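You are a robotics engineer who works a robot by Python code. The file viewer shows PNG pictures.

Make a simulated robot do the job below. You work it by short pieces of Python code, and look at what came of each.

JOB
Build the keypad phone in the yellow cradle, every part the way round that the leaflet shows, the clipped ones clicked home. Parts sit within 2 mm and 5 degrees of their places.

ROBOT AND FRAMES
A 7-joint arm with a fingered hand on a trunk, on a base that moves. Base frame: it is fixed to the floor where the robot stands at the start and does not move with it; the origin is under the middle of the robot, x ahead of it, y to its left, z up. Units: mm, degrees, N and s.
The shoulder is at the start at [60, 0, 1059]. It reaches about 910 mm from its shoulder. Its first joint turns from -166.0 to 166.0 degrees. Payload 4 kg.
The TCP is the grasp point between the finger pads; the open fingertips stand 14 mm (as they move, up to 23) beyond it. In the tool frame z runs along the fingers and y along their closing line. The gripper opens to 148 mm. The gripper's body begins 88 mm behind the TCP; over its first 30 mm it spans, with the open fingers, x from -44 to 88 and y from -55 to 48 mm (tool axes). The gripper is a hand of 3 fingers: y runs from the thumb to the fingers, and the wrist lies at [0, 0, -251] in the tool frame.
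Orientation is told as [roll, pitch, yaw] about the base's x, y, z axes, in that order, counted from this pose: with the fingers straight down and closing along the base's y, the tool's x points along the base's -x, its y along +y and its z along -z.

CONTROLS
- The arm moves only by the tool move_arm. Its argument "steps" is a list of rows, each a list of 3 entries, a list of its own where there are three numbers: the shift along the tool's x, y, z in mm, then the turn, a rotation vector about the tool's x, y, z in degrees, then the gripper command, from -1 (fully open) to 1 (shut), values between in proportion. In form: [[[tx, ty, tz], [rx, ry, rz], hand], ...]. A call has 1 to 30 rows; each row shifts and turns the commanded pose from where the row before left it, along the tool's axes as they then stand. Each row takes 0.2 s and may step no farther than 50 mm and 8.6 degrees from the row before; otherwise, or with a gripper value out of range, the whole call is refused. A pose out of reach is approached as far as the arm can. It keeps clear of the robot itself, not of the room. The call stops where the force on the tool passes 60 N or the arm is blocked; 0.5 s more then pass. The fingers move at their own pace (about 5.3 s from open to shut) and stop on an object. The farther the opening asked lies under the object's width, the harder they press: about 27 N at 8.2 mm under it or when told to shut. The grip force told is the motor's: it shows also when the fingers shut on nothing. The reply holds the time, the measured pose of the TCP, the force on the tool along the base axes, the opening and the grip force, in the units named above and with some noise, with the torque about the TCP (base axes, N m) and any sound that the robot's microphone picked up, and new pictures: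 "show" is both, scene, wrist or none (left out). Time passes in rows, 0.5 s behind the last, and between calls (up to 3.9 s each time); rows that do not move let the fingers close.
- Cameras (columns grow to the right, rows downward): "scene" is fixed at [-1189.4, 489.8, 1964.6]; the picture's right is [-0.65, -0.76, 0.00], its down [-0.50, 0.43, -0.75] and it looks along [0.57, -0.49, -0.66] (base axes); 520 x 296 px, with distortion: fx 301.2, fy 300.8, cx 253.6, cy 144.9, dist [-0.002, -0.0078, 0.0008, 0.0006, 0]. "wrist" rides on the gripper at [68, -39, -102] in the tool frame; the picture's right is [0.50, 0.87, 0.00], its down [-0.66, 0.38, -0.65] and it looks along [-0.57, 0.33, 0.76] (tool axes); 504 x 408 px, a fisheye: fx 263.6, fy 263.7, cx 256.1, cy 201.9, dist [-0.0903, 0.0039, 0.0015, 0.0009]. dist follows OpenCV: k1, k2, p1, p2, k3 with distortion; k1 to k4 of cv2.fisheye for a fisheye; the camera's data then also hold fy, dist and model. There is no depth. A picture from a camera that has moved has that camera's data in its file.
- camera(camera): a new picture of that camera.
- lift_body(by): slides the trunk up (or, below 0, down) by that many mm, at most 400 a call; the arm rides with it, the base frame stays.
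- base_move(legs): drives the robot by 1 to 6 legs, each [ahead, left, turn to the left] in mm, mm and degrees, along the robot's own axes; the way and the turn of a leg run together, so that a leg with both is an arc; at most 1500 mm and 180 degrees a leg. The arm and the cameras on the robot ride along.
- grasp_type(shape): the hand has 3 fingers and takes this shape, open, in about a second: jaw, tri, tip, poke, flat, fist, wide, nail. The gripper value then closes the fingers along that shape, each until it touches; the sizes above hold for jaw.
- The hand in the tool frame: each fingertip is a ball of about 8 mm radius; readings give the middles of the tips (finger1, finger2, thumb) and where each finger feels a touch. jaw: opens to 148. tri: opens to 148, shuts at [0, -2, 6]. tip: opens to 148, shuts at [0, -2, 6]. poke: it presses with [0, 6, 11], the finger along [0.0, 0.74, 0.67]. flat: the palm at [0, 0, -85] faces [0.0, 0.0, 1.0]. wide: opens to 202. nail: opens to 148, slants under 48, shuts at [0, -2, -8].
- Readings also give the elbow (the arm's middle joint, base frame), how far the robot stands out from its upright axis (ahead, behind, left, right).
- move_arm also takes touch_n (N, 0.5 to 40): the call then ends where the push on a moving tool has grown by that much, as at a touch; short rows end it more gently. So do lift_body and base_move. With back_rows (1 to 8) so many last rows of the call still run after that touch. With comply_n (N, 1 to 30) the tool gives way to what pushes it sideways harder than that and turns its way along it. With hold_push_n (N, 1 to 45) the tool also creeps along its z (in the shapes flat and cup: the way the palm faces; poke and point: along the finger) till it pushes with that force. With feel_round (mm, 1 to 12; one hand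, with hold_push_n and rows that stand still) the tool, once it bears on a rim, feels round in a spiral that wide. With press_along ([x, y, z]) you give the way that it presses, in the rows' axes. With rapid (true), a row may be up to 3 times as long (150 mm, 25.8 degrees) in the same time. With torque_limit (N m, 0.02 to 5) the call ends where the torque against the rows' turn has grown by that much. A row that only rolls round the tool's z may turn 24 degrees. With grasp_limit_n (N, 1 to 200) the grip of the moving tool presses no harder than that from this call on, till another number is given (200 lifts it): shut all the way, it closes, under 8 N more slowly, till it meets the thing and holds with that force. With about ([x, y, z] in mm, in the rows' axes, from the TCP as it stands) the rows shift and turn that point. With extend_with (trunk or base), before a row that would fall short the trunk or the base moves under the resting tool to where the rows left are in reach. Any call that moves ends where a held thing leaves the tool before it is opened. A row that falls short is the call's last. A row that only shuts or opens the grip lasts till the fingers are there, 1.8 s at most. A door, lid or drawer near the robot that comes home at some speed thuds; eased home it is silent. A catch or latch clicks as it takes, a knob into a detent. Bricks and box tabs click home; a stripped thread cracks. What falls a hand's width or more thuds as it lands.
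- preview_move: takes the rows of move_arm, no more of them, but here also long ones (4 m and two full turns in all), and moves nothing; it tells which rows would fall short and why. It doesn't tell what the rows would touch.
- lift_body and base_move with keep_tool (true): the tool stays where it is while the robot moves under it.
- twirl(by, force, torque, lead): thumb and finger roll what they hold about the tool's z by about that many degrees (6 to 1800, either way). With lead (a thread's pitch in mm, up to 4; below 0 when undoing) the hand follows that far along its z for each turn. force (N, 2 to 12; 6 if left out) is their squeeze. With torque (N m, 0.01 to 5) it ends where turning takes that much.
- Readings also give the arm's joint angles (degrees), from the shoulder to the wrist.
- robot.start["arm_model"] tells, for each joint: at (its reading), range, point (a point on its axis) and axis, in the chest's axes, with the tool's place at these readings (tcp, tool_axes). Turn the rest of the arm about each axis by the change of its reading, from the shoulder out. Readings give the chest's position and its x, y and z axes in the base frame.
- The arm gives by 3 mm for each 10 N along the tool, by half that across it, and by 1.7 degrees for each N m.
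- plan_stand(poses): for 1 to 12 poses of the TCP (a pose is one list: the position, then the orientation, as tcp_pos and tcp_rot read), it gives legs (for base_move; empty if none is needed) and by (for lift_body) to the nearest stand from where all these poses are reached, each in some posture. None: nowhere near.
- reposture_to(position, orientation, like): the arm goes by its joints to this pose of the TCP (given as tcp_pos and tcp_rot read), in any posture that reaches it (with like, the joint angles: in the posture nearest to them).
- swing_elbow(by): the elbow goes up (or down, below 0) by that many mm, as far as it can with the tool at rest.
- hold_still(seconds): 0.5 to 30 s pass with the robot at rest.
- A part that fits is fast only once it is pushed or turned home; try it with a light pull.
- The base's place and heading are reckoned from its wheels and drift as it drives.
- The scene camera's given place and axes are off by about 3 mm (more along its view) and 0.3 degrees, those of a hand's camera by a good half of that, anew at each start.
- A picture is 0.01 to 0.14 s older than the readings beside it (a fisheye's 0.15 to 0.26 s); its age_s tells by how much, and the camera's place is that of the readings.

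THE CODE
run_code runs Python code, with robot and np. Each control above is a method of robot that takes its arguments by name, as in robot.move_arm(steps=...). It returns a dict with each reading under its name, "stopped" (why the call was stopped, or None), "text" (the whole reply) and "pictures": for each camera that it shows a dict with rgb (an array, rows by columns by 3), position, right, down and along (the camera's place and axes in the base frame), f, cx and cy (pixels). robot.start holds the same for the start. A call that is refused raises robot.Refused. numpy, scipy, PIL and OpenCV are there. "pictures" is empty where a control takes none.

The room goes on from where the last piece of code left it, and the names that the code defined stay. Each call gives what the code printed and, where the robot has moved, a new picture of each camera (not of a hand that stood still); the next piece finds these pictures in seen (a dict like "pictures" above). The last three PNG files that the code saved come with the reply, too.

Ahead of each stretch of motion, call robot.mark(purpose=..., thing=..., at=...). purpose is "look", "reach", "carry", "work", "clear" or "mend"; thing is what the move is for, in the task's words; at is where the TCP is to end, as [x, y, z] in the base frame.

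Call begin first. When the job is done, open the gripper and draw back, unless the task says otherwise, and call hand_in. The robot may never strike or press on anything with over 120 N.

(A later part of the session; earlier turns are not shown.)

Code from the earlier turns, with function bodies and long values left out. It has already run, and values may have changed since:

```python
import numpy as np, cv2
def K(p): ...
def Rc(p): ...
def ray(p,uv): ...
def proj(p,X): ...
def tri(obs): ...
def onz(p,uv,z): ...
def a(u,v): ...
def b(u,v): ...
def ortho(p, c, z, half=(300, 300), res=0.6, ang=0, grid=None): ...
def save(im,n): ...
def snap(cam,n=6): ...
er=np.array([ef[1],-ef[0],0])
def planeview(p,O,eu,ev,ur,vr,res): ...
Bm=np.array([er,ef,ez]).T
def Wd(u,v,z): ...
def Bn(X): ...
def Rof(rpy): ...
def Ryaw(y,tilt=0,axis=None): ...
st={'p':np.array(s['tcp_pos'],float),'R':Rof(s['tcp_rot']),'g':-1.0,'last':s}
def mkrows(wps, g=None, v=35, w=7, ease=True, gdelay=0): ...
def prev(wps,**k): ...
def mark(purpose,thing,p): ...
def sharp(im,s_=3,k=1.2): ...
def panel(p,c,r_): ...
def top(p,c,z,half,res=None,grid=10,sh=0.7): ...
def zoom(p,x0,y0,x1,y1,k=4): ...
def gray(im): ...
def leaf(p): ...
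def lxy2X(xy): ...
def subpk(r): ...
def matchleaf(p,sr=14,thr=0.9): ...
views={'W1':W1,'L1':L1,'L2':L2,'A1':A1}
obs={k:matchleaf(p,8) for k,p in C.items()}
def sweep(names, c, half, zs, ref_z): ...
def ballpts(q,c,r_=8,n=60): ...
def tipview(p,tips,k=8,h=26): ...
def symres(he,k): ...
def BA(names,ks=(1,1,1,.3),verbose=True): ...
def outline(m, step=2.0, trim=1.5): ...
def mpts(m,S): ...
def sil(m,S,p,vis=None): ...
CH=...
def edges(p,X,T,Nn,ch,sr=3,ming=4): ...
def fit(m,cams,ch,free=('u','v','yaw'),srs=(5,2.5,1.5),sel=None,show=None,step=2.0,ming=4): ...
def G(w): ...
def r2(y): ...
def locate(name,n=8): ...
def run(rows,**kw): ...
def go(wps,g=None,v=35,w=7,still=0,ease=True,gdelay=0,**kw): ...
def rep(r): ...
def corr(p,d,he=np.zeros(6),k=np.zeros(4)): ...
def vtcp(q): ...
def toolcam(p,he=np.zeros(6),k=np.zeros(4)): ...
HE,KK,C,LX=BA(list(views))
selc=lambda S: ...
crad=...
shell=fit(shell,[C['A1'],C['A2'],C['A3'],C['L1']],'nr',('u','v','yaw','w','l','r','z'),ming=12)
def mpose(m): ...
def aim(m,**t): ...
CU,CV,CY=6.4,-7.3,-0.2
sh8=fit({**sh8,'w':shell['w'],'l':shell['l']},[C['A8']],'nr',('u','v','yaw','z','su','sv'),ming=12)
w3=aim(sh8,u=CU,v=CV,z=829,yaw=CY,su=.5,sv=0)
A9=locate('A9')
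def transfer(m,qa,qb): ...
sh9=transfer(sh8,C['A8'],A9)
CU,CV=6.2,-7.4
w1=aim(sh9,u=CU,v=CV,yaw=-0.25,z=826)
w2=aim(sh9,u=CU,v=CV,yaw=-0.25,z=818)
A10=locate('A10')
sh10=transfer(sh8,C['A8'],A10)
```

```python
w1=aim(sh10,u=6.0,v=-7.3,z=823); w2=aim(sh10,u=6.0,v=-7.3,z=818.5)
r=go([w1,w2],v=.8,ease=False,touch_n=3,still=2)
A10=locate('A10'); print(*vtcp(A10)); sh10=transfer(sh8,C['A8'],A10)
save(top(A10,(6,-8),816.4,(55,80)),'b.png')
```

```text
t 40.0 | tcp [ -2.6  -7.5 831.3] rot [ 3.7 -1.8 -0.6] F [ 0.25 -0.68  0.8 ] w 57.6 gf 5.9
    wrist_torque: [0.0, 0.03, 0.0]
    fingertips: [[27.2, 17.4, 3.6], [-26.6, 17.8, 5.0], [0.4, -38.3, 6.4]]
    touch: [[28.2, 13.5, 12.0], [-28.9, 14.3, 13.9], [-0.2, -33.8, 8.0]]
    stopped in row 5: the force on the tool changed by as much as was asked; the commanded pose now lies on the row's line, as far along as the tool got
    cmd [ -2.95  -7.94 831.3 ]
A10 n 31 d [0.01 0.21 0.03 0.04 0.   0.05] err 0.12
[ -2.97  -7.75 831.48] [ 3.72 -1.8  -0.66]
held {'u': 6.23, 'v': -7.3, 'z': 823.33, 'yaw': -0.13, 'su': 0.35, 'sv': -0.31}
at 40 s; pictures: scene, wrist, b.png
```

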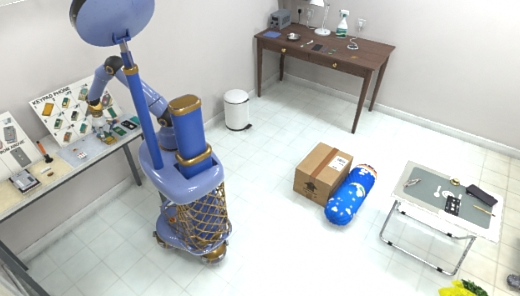

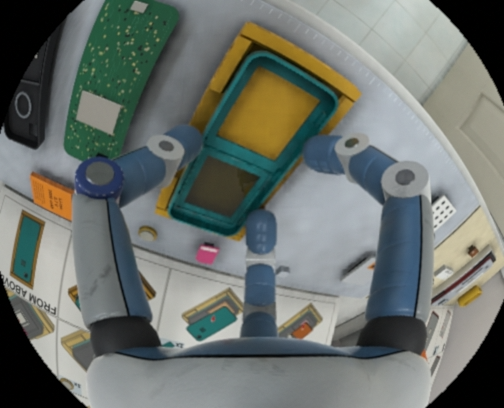

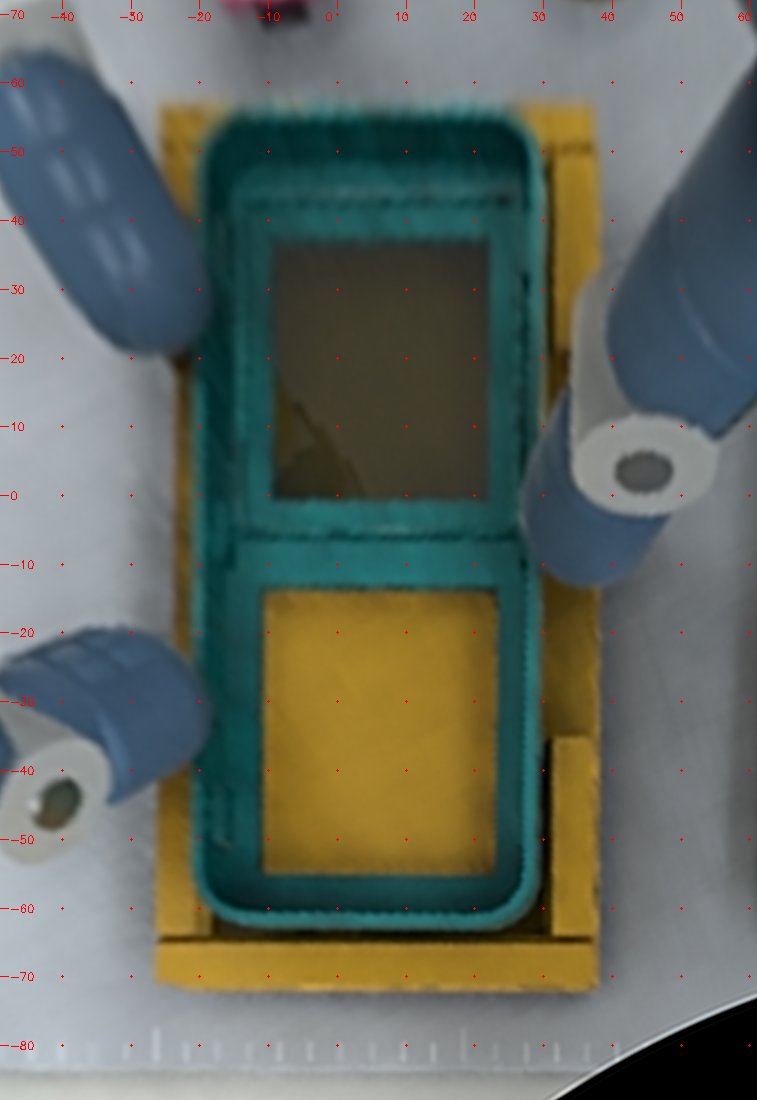

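```python
mark('clear','front shell',Wd(-3,-8,850))
p=st['p']+[0,0,.4]
r=go([(p,None)],g=G(76),still=2)
r=go([(Wd(-6,-8,850),Ryaw(0))],v=10,still=1)
A11=locate('A11'); print(*vtcp(A11))
sh11=fit({**shell,'u':6.1,'v':-7.4,'yaw':0,'z':819.5},[A11],'teal',('u','v','yaw','z','su','sv'),show='a.png',ming=6,srs=(3,2,1.5))
save(top(A11,(6,-8),819.5,(55,80)),'b.png')
```

```text
t 41.6 | tcp [ -2.48  -7.02 831.2 ] rot [ 3.7 -1.8 -0.6] F [0.54 1.41 2.6 ] w 76.1 gf 0.0
    mean force: [1.0, -0.35, 2.23]
    wrist_torque: [0.01, 0.09, -0.01]
    fingertips: [[40.5, 23.1, 6.0], [-39.1, 23.5, 5.9], [0.0, -46.4, 5.4]]
    touch: [[43.9, 20.4, 14.2], -, -]
    cmd [ -2.95  -7.94 831.7 ]
t 42.7 | tcp [ -5.91  -8.06 851.9 ] rot [0.  0.1 0.1] F [-0.07 -0.29  0.2 ] w 76.2 gf 0.0
    wrist_torque: [-0.01, 0.03, 0.02]
    fingertips: [[40.3, 23.3, 6.1], [-39.1, 23.5, 5.9], [0.0, -46.4, 5.4]]
    cmd [ -6.  -8. 850.]
A11 n 35 d [ 0.92  0.14 -0.4   0.19  0.07  0.11] err 0.11
[ -6.42  -7.39 850.46] [0.23 0.19 0.06]
u=5.97(0.09) v=-8.37(0.10) yaw=0.40(0.13) z=824.69(0.30) su=-0.64(0.66) sv=-2.23(0.29) n 164 med 0.16
at 43 s; pictures: scene, wrist, a.png, b.png
```

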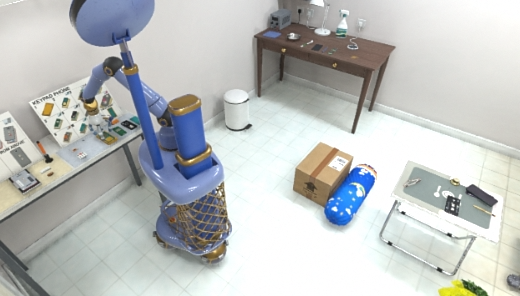

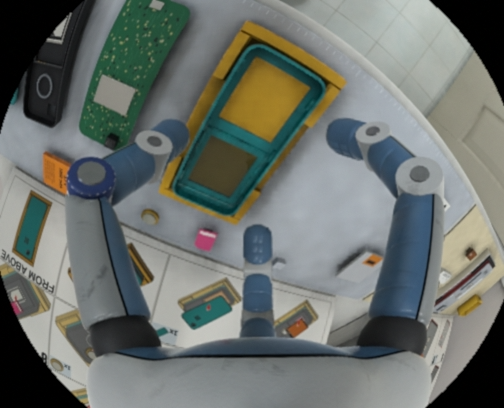

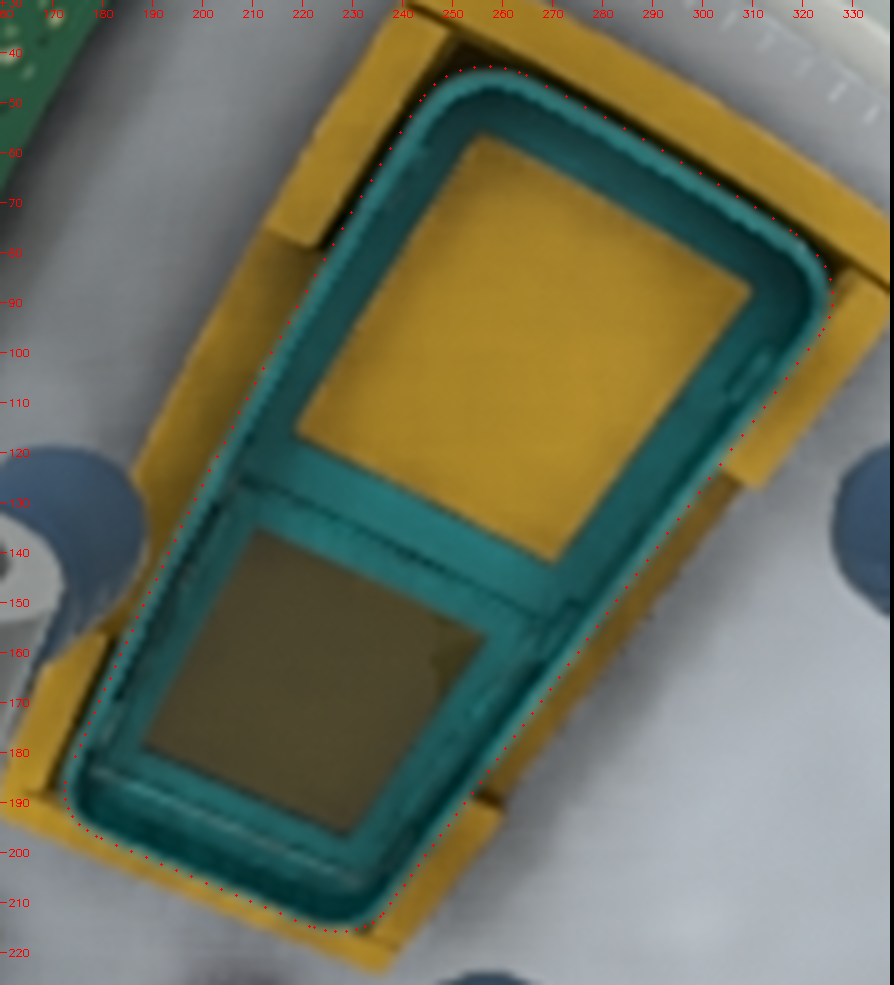

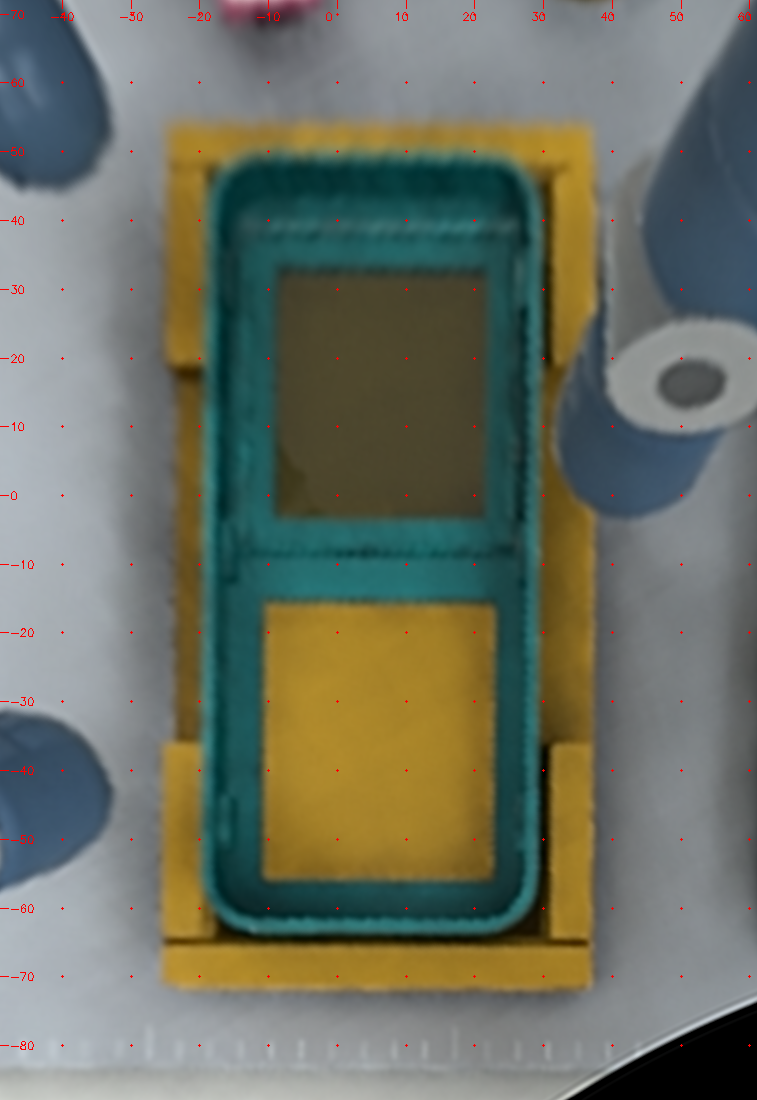

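```python
CH['r']=np.array([1.,0,0]);CH['b']=np.array([0,0,1.]);CH['g']=np.array([0,1.,0])
hole=fit(dict(u=-80,v=-19,yaw=9.3,w=35,l=42,r=0,z=804.5,h=1.0,hole=True),[C[n] for n in('A1','A2','A3')],'r',('u','v','yaw','w','l','z'))
print('hole in shell frame',r2(-shell['yaw'])@[hole['u']-shell['u'],hole['v']-shell['v']],hole['z']-shell['z'])
for n,z in(('A9',824),('A10',817),('A11',814)):
    h11=fit({**hole,'u':6,'v':-35,'yaw':0,'z':z},[C[n]],'r',('u','v','yaw','z','su','sv'),show='a.png')
h11=fit({**h11,'su':0,'sv':0},[A11],'r',('u','v','yaw','z'))
win=fit(dict(u=-88,v=32,yaw=9.3,w=32,l=38,r=0,z=804.5),[C[n] for n in('A1','A2','A3')],np.array([1,-.6,-.4]),('u','v','yaw','w','l'),ming=2)
print('win in shell frame',r2(-shell['yaw'])@[win['u']-shell['u'],win['v']-shell['v']])
w11=fit({**win,'u':6,'v':17,'yaw':0,'z':814},[A11],np.array([1,-.6,-.4]),('u','v','yaw','z'),ming=2)
sh11=fit({**shell,'u':6.1,'v':-7.4,'yaw':0,'z':820.5},[A11],'b',('u','v','yaw','z','su','sv'),show='b.png',ming=4,srs=(2,1.5))
```

```text
u=-80.08(0.16) v=-18.11(0.15) yaw=9.14(0.17) w=34.79(0.19) l=41.80(0.19) z=805.17(0.61) n 216 med 0.15
hole in shell frame [ -0.43 -26.99] -5.188550071050258
u=6.50(0.19) v=-34.12(0.22) yaw=-0.61(0.28) z=822.46(0.73) su=0.68(1.11) sv=0.55(0.86) n 73 med 0.12
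u=5.72(0.13) v=-34.09(0.15) yaw=-0.72(0.24) z=815.60(0.46) su=0.80(0.71) sv=0.96(0.64) n 74 med 0.05
u=5.26(0.10) v=-34.74(0.13) yaw=-0.34(0.24) z=816.12(0.53) su=-0.11(1.02) sv=-0.31(0.84) n 74 med 0.04
u=5.24(0.08) v=-34.73(0.10) yaw=-0.40(0.21) z=816.04(0.29) n 72 med 0.04
u=-88.51(0.05) v=33.56(0.05) yaw=9.19(0.20) w=31.95(0.10) l=37.95(0.10) n 191 med 0.10
win in shell frame [-0.43 25.37]
u=5.27(0.11) v=18.15(0.29) yaw=-0.49(0.30) z=814.15(0.42) n 66 med 0.06
u=6.19(0.06) v=-8.24(0.08) yaw=-0.18(0.11) z=825.23(0.27) su=-1.17(0.60) sv=-2.05(0.28) n 163 med 0.17
at 43 s; pictures: a.png, b.png
```

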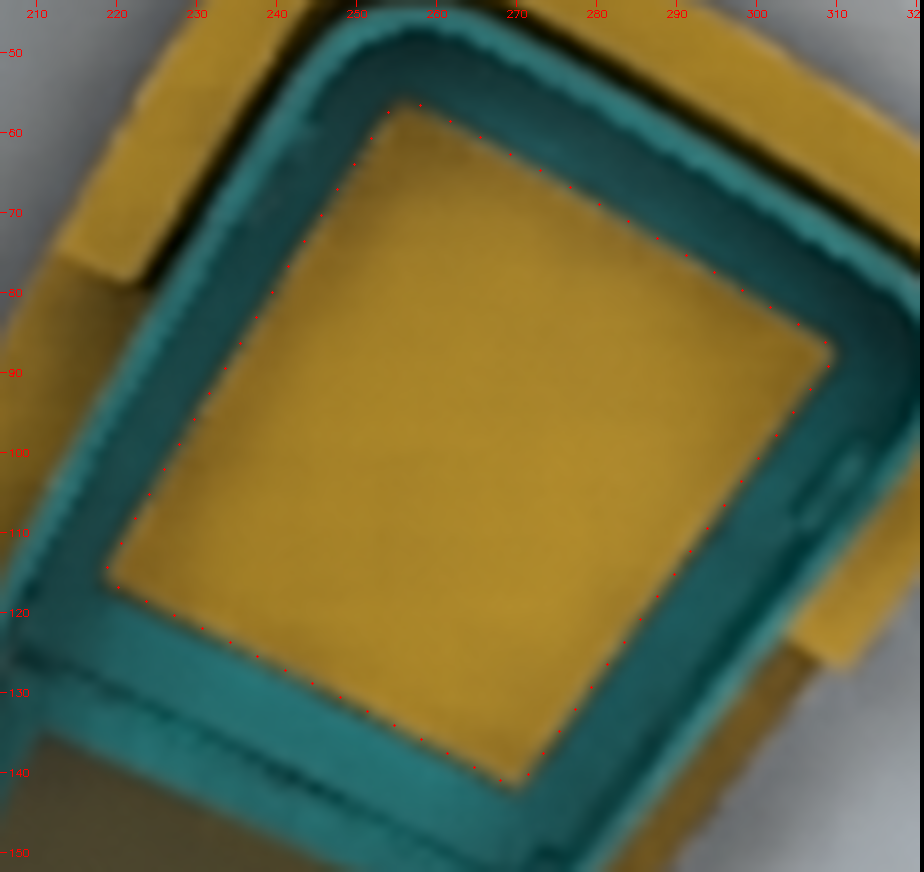

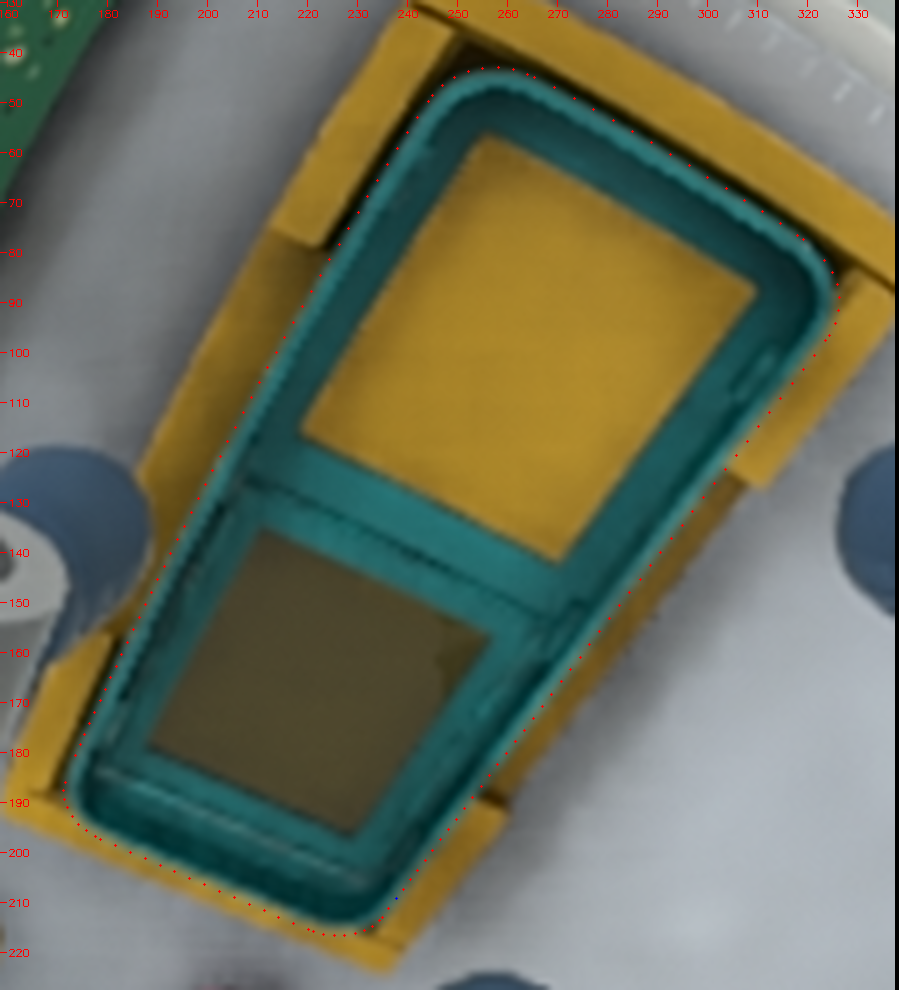

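```python
CH['lum']=np.array([.299,.587,.114]);CH['dark']=-CH['lum']
key=fit(dict(u=-169,v=-36,yaw=-1.5,w=39,l=46,r=0,z=813,h=0),[C[n] for n in('A1','A2','A3','A8')],'lum',('u','v','yaw','w','l','z'),show='a.png',ming=12)
disp=fit(dict(u=-168,v=53,yaw=0,w=38,l=46,r=0,z=813,h=0),[C[n] for n in('A1','A2','A8','A11')],'lum',('u','v','yaw','w','l','z'),show='b.png',ming=2.5)
save(np.hstack([top(C[n],(-168,8),813,(35,85),res=0.2) for n in ('A1','A2','A9','A11')]),'c.png')
```

```text
u=-170.16(0.31) v=-34.63(0.10) yaw=-1.35(0.21) w=40.45(0.15) l=47.36(0.22) z=814.11(0.36) n 204 med 0.12
u=-170.18(0.29) v=55.64(0.26) yaw=0.88(0.32) w=38.34(0.17) l=46.50(0.24) z=812.84(0.33) n 252 med 0.22
at 43 s; pictures: c.png
```

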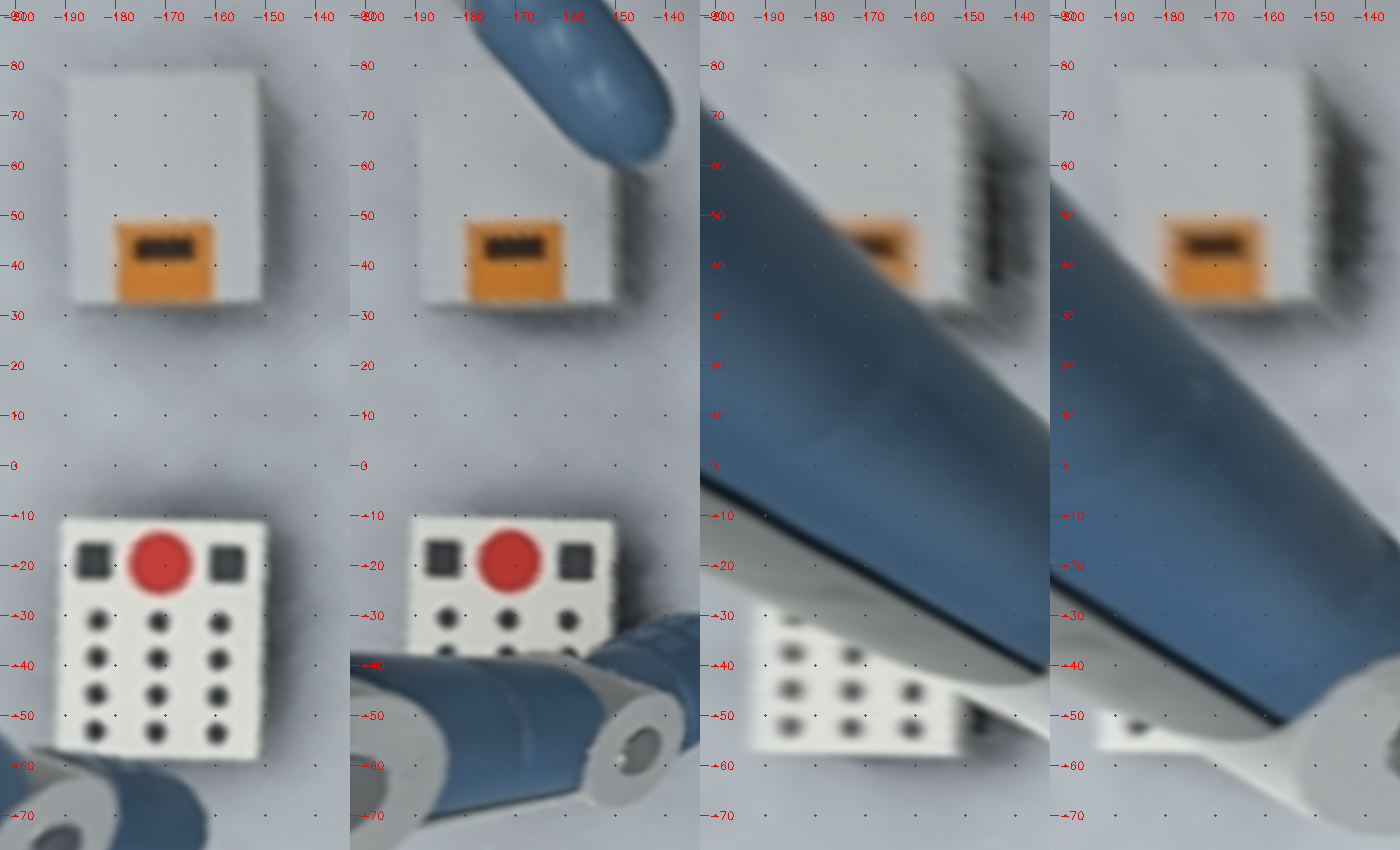

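```python
print('mat touch',*vtcp(C['A6']),*vtcp(C['A3']))
def off(m,du,dv,z): 
    d=r2(m['yaw'])@[du,dv]; return Wd(m['u']+d[0],m['v']+d[1],z)
mark('reach','keypad',off(key,0,-1.4,820.5))
r=go([(Wd(-150,-32,856),Ryaw(-28)),(off(key,0,-1.4,838),Ryaw(-31.3))],g=G(64),v=32,still=1)
B1=locate('B1'); print(*vtcp(B1))
key=fit(key,[C[n] for n in('B1','A1','A2')],'lum',('u','v','yaw','w','l','z'),ming=12)
k1=fit(key,[B1],'lum',('u','v','yaw','w','l'),ming=12,show='a.png')
save(top(B1,(-150,10),813.5,(90,85),grid=10),'b.png')
```

```text
mat touch [-93.94   6.2  817.71] [ 0.3  -0.14  9.91] [-95.31   5.43 817.82] [-0.   -0.16  9.73]
t 44.7 | tcp [-169.31  -35.5   839.1 ] rot [ -0.1   0.2 -31.4] F [ 0.44  0.1  -0.2 ] w 63.0 gf 0.1
    wrist_torque: [0.02, 0.04, 0.0]
    fingertips: [[33.5, 20.2, 6.3], [-33.7, 19.6, 6.2], [0.3, -40.0, 5.4]]
    cmd [-170.2   -36.03  838.  ]
B1 n 32 d [-0.4   0.88 -0.03  0.07  0.02  0.08] err 0.1
[-170.98  -36.31  838.83] [ -0.06   0.2  -31.29]
u=-170.96(0.07) v=-34.27(0.08) yaw=-1.43(0.19) w=40.28(0.13) l=47.10(0.13) z=813.22(0.15) n 208 med 0.19
u=-170.99(0.06) v=-33.77(0.07) yaw=-1.44(0.20) w=40.09(0.11) l=48.01(0.13) n 85 med 0.08
at 45 s; pictures: scene, wrist, a.png, b.png
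```

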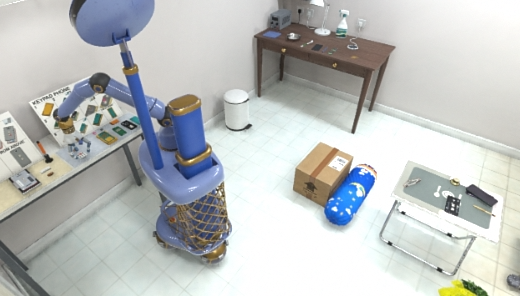

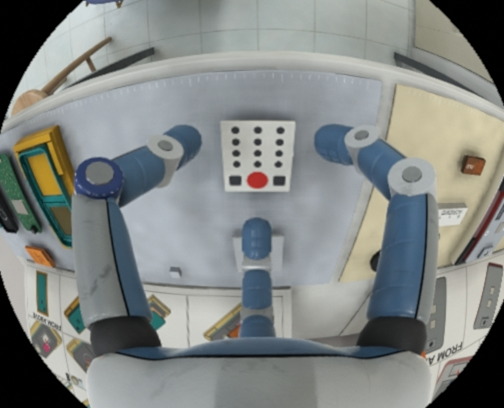

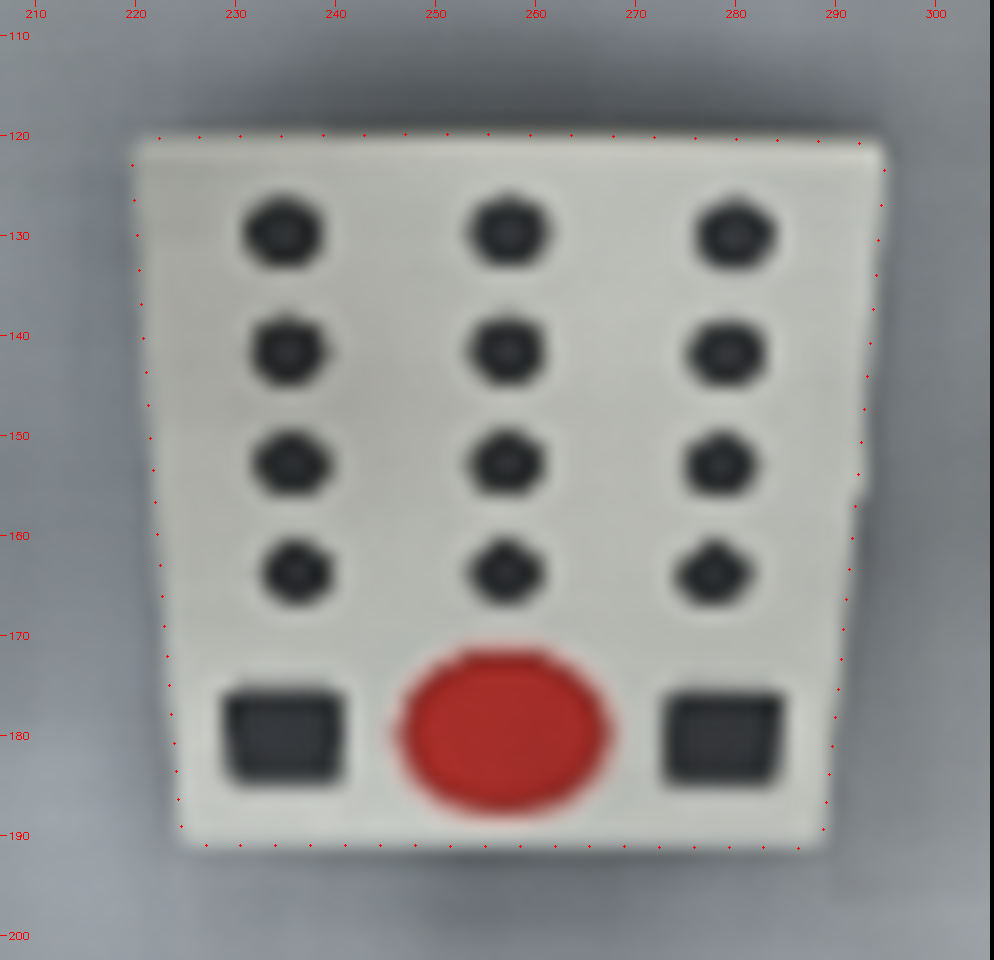

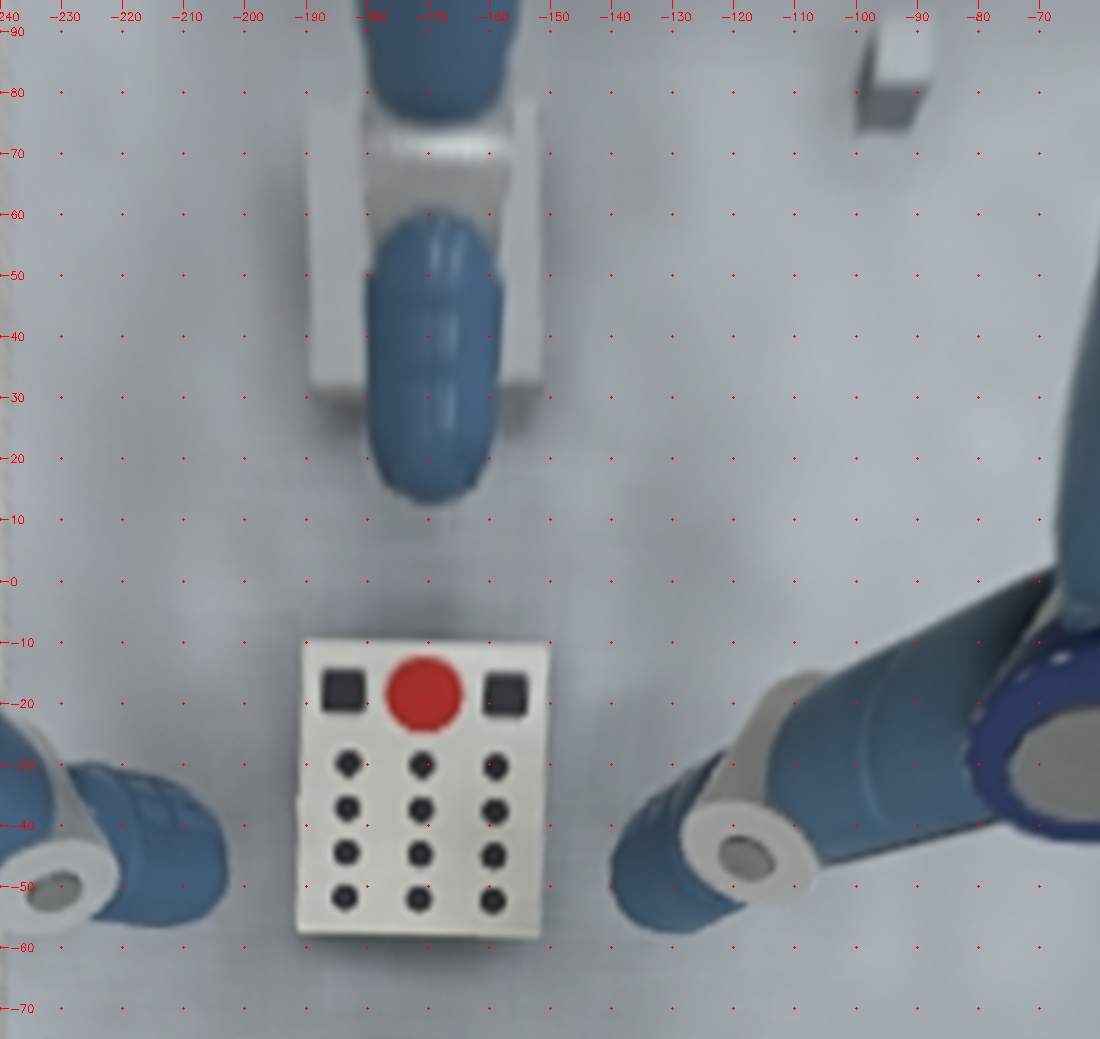

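```python
mark('reach','keypad',Wd(-170.3,-35.1,819.7))
r=go([(Wd(-170.3,-35.1,819.7),Ryaw(-31.4))],g=G(58),v=7,still=2)
B2=locate('B2'); print(*vtcp(B2))
k2=fit(k1,[B1,B2],'lum',('u','v','yaw','w','l','z'),ming=12)
k2=fit(k1,[B2],'lum',('u','v','yaw','z'),ming=12,show='a.png')
save(tipview(B2,r['fingertips'],k=7,h=30),'b.png')
```

```text
t 46.0 | tcp [-169.21  -35.53  819.7 ] rot [ -0.1   0.2 -31.4] F [-1.39  0.22  0.  ] w 59.7 gf 0.0
    mean force: [-0.44, -0.07, 0.08]
    wrist_torque: [0.0, 0.02, -0.03]
    fingertips: [[31.7, 18.6, 5.8], [-32.3, 17.4, 5.8], [0.8, -37.0, 4.8]]
    cmd [-170.3  -35.1  819.7]
B2 n 25 d [-0.2   1.04 -0.   -0.    0.    0.19] err 0.1
[-171.21  -35.72  820.27] [ -0.15   0.25 -31.28]
u=-170.80(0.06) v=-36.28(0.69) yaw=-1.42(0.21) w=38.79(0.39) l=46.27(0.43) z=817.37(1.04) n 166 med 0.18
u=-170.63(0.05) v=-33.47(0.15) yaw=-1.53(0.20) z=813.44(0.23) n 84 med 0.11
at 46 s; pictures: scene, wrist, a.png, b.png
```

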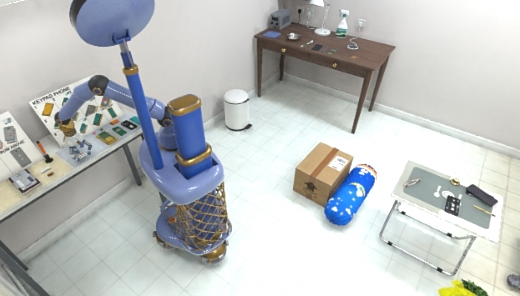

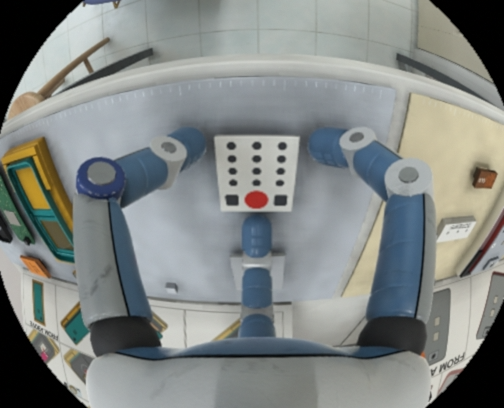

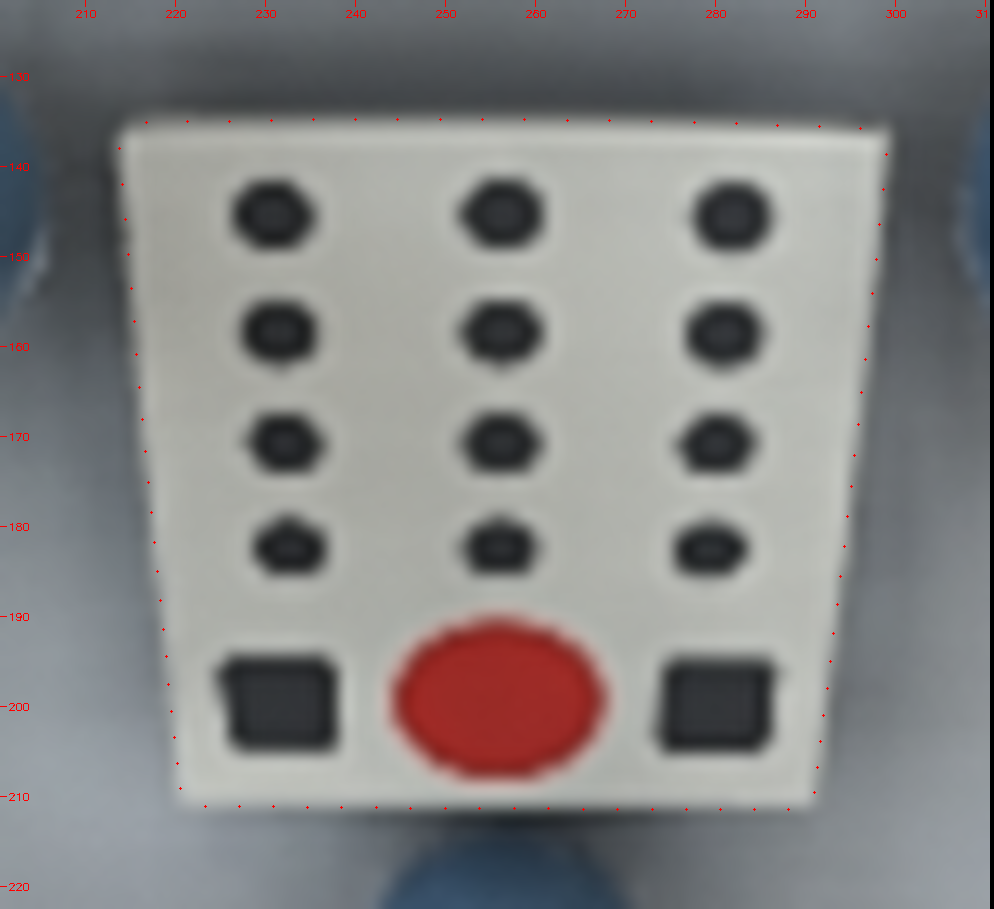

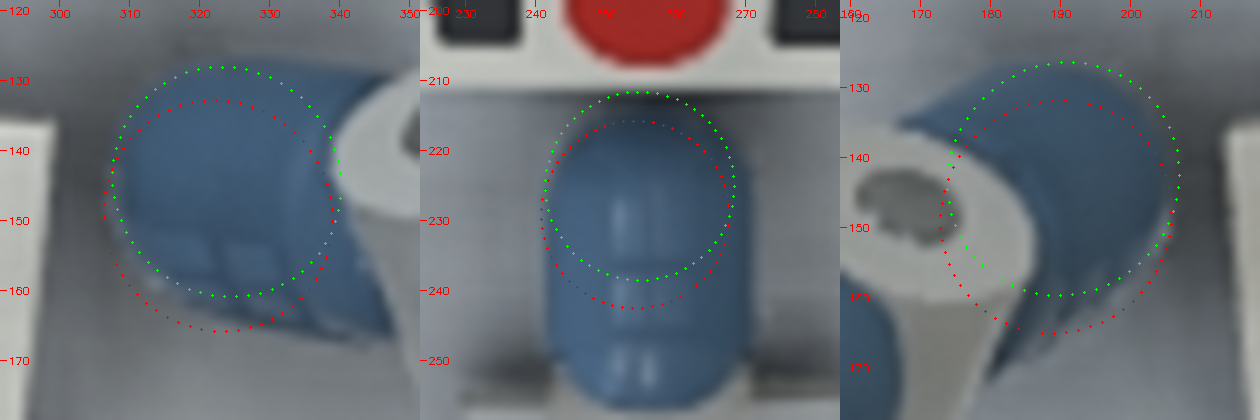

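```python
r=go([(st['p']+er*0.2,None)],g=G(36),still=3,grasp_limit_n=3)
B3=locate('B3'); print(*vtcp(B3))
k3=fit(k2,[B3],'lum',('u','v','yaw','z','su','sv'),ming=12,show='a.png')
```

```text
t 47.4 | tcp [-169.21  -35.53  819.8 ] rot [ -0.1   0.2 -31.4] F [-0.3   0.48  0.2 ] w 47.3 gf 2.5
    mean force: [0.49, -0.34, 0.44]
    wrist_torque: [0.03, -0.01, 0.0]
    fingertips: [[26.1, 14.4, 5.9], [-25.7, 15.5, 4.2], [-0.1, -30.9, 4.7]]
    touch: [[22.0, 9.8, 7.3], [-20.0, 12.4, 6.1], [3.0, -24.6, 7.0]]
    cmd [-170.1  -35.1  819.7]
B3 n 26 d [-0.19  1.06  0.1   0.01 -0.03  0.19] err 0.1
[-171.19  -35.64  820.5 ] [ -0.12   0.22 -31.27]
u=-170.56(0.09) v=-35.08(0.24) yaw=-1.73(0.29) z=813.44(0.37) su=0.18(0.63) sv=-0.27(0.39) n 81 med 0.10
at 47 s; pictures: scene, wrist, a.png
```

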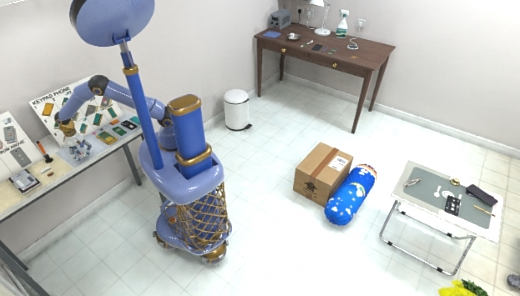

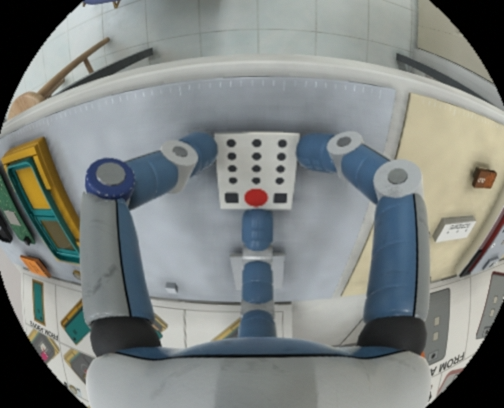

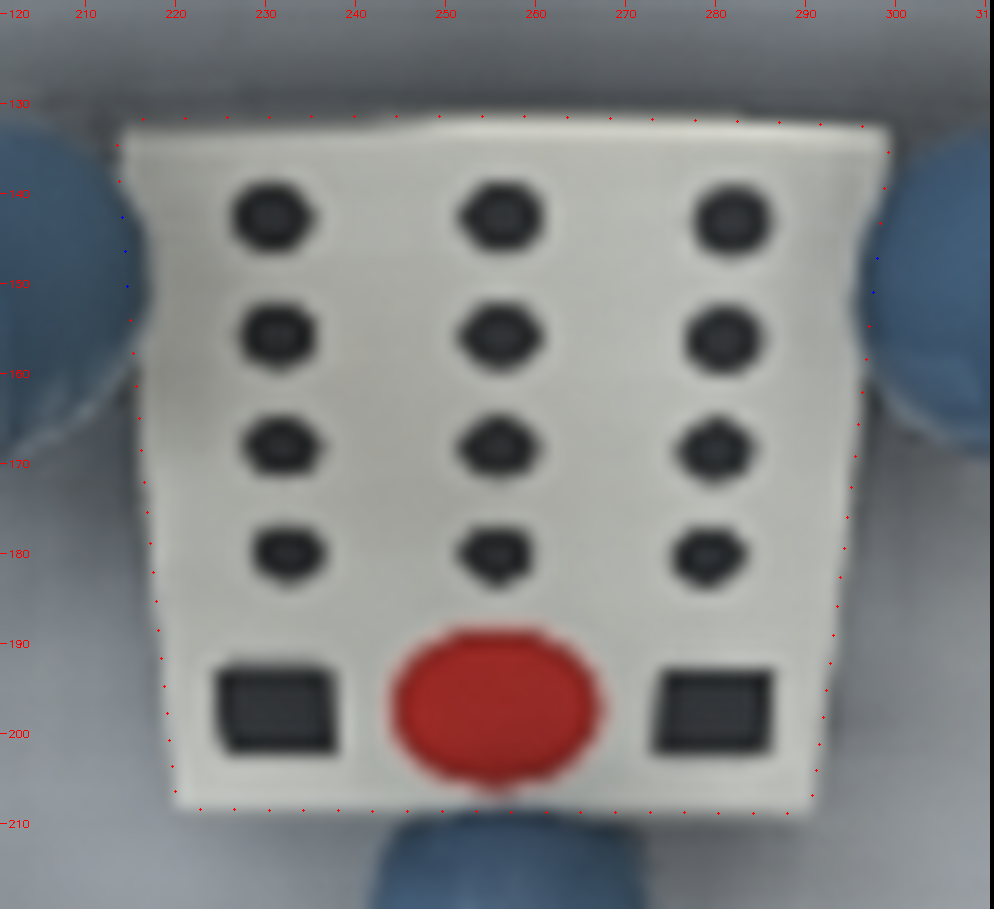

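```python
k3=fit({**k3,'h':1.0,'su':0,'sv':0},[B3],'lum',('u','v','yaw','w','l'),ming=12)
w1=aim(k3,z=824); w2=aim(k3,u=-150,z=838); w3=aim(k3,u=-10,v=-34.5,yaw=-.3,z=839); w4=aim(k3,u=5.3,v=-34.5,yaw=-.3,z=834)
mark('carry','keypad',w4[0]-[0,0,7])
r=go([w1,w2,w3,w4],v=16,still=2)
B4=locate('B4'); print(*vtcp(B4)); k4=transfer(k3,B3,B4)
k4f=fit(k4,[B4],'lum',('u','v','yaw','z','su','sv'),ming=12)
save(np.hstack([top(B4,(6,-15),z,(42,66),res=.13) for z in (814.5,821)]),'b.png')
```

```text
u=-170.53(0.07) v=-34.87(0.07) yaw=-1.68(0.27) w=40.11(0.13) l=47.37(0.15) n 80 med 0.11
t 50.5 | tcp [  6.39 -35.11 840.4 ] rot [ -0.4  -0.1 -30.3] F [ 0.7  -0.06  0.4 ] w 46.4 gf 3.5
    mean force: [-0.11, -0.44, -0.17]
    wrist_torque: [-0.01, 0.0, -0.01]
    fingertips: [[26.1, 14.4, 5.9], [-24.7, 15.0, 5.7], [-0.1, -30.9, 4.7]]
    touch: [[23.1, 8.7, 7.5], [-20.1, 11.4, 6.1], [3.2, -24.5, 6.2]]
    cmd [  5.74 -34.72 840.26]
B4 n 11 d [-0.29  0.68 -0.1   0.05  0.05  0.18] err 0.07
[  5.43 -35.25 840.34] [ -0.39  -0.01 -30.06]
held {'u': 6.11, 'v': -34.46, 'z': 833.28, 'yaw': -0.47, 'su': 0.34, 'sv': 0.06}
u=5.98(0.09) v=-34.88(0.24) yaw=-0.17(0.31) z=833.11(0.38) su=0.78(0.65) sv=-0.28(0.38) n 79 med 0.08
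at 51 s; pictures: scene, wrist, b.png
```

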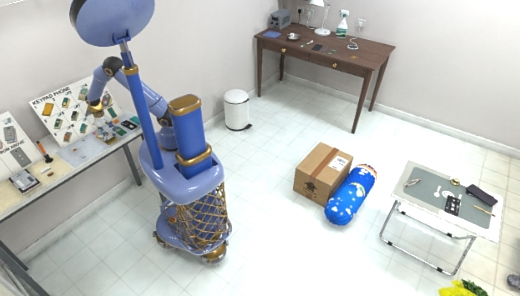

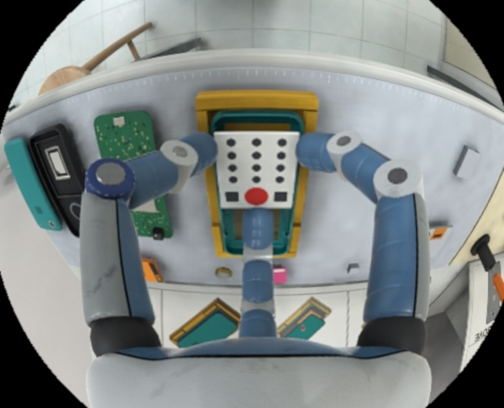

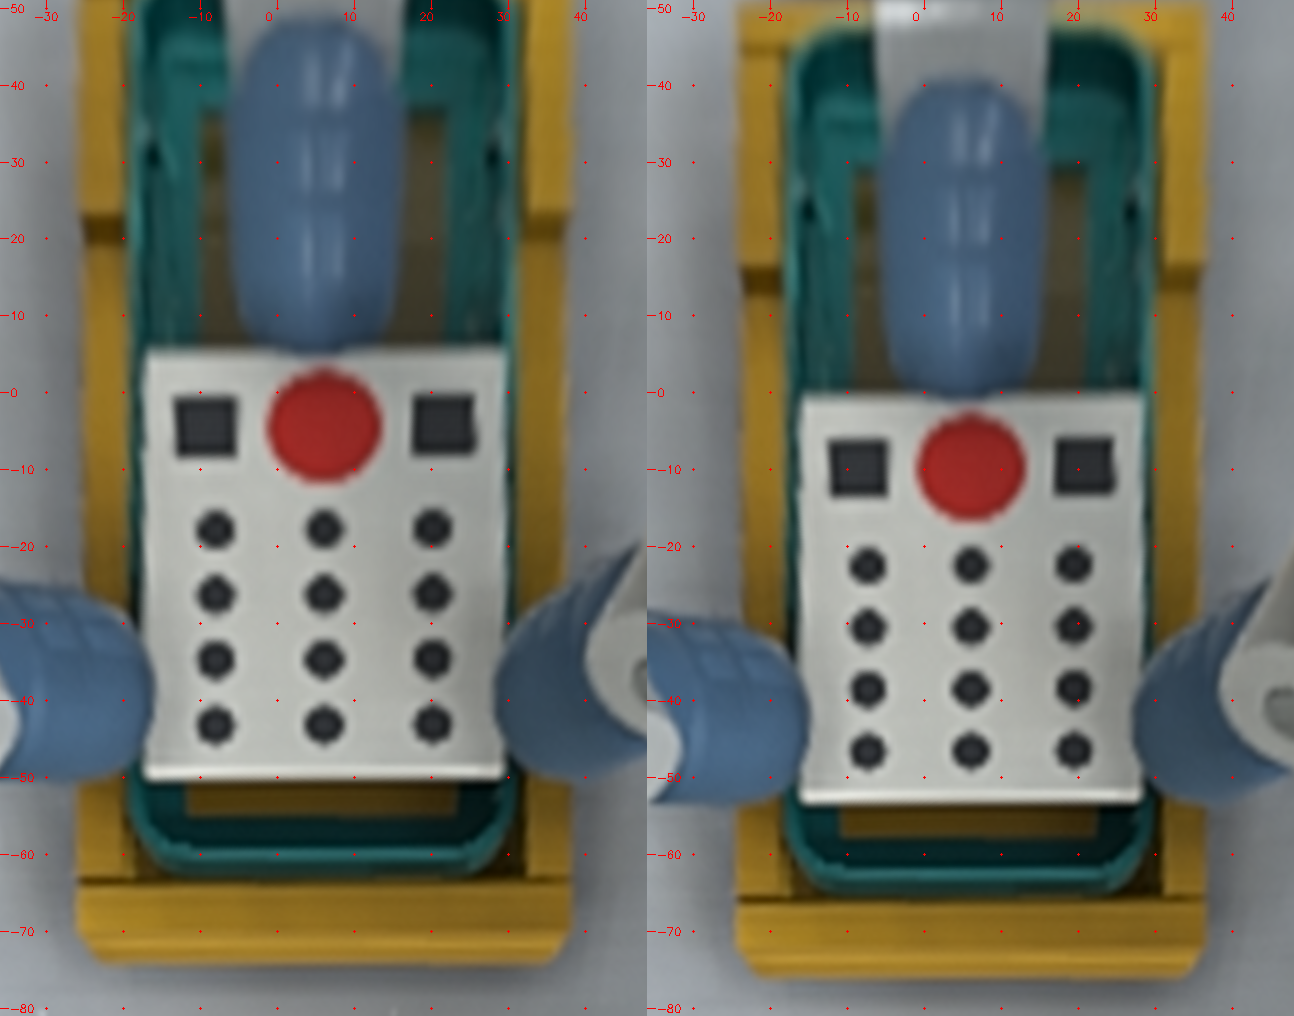

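```python
k4={**k4,'u':6.05,'v':-34.7,'yaw':-0.3}
w1=aim(k4,u=5.75,v=-34.3,z=830,yaw=-.2); w2=aim(k4,u=5.75,v=-34.3,z=823,yaw=-.2)
mark('carry','keypad',w2[0])
r=go([w1,w2],v=1.0,ease=False,touch_n=1.5,still=2)
B5=locate('B5'); print(*vtcp(B5)); k5=transfer(k3,B3,B5)
k5f=fit(k5,[B5],'lum',('u','v','yaw','z','su','sv'),ming=12)
save(np.hstack([top(B5,(6,-15),z,(42,66),res=.13) for z in (814.5,821)]),'b.png')
```

```text
t 52.7 | tcp [  5.08 -34.6  834.9 ] rot [  0.   0. -30.] F [-0.86  0.72  1.  ] w 47.2 gf 2.8
    wrist_torque: [0.05, 0.02, -0.01]
    fingertips: [[26.1, 15.7, 4.4], [-24.5, 15.5, 5.5], [-0.1, -30.9, 4.7]]
    touch: [[24.2, 9.5, 9.0], [-18.0, 10.7, 5.5], [3.0, -25.5, 6.5]]
    stopped in row 8: the force on the tool changed by as much as was asked; the commanded pose now lies on the row's line, as far along as the tool got
    cmd [  5.44 -34.32 834.9 ]
B5 n 10 d [-0.22  0.49 -0.02 -0.05  0.    0.16] err 0.13
[  5.01 -34.43 835.2 ] [ -0.1    0.06 -29.92]
held {'u': 5.66, 'v': -33.64, 'z': 828.15, 'yaw': -0.33, 'su': 0.06, 'sv': 0.14}
u=5.80(0.09) v=-34.67(0.25) yaw=0.35(0.31) z=828.67(0.40) su=-0.15(0.65) sv=1.56(0.40) n 79 med 0.08
at 53 s; pictures: scene, wrist, b.png
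```

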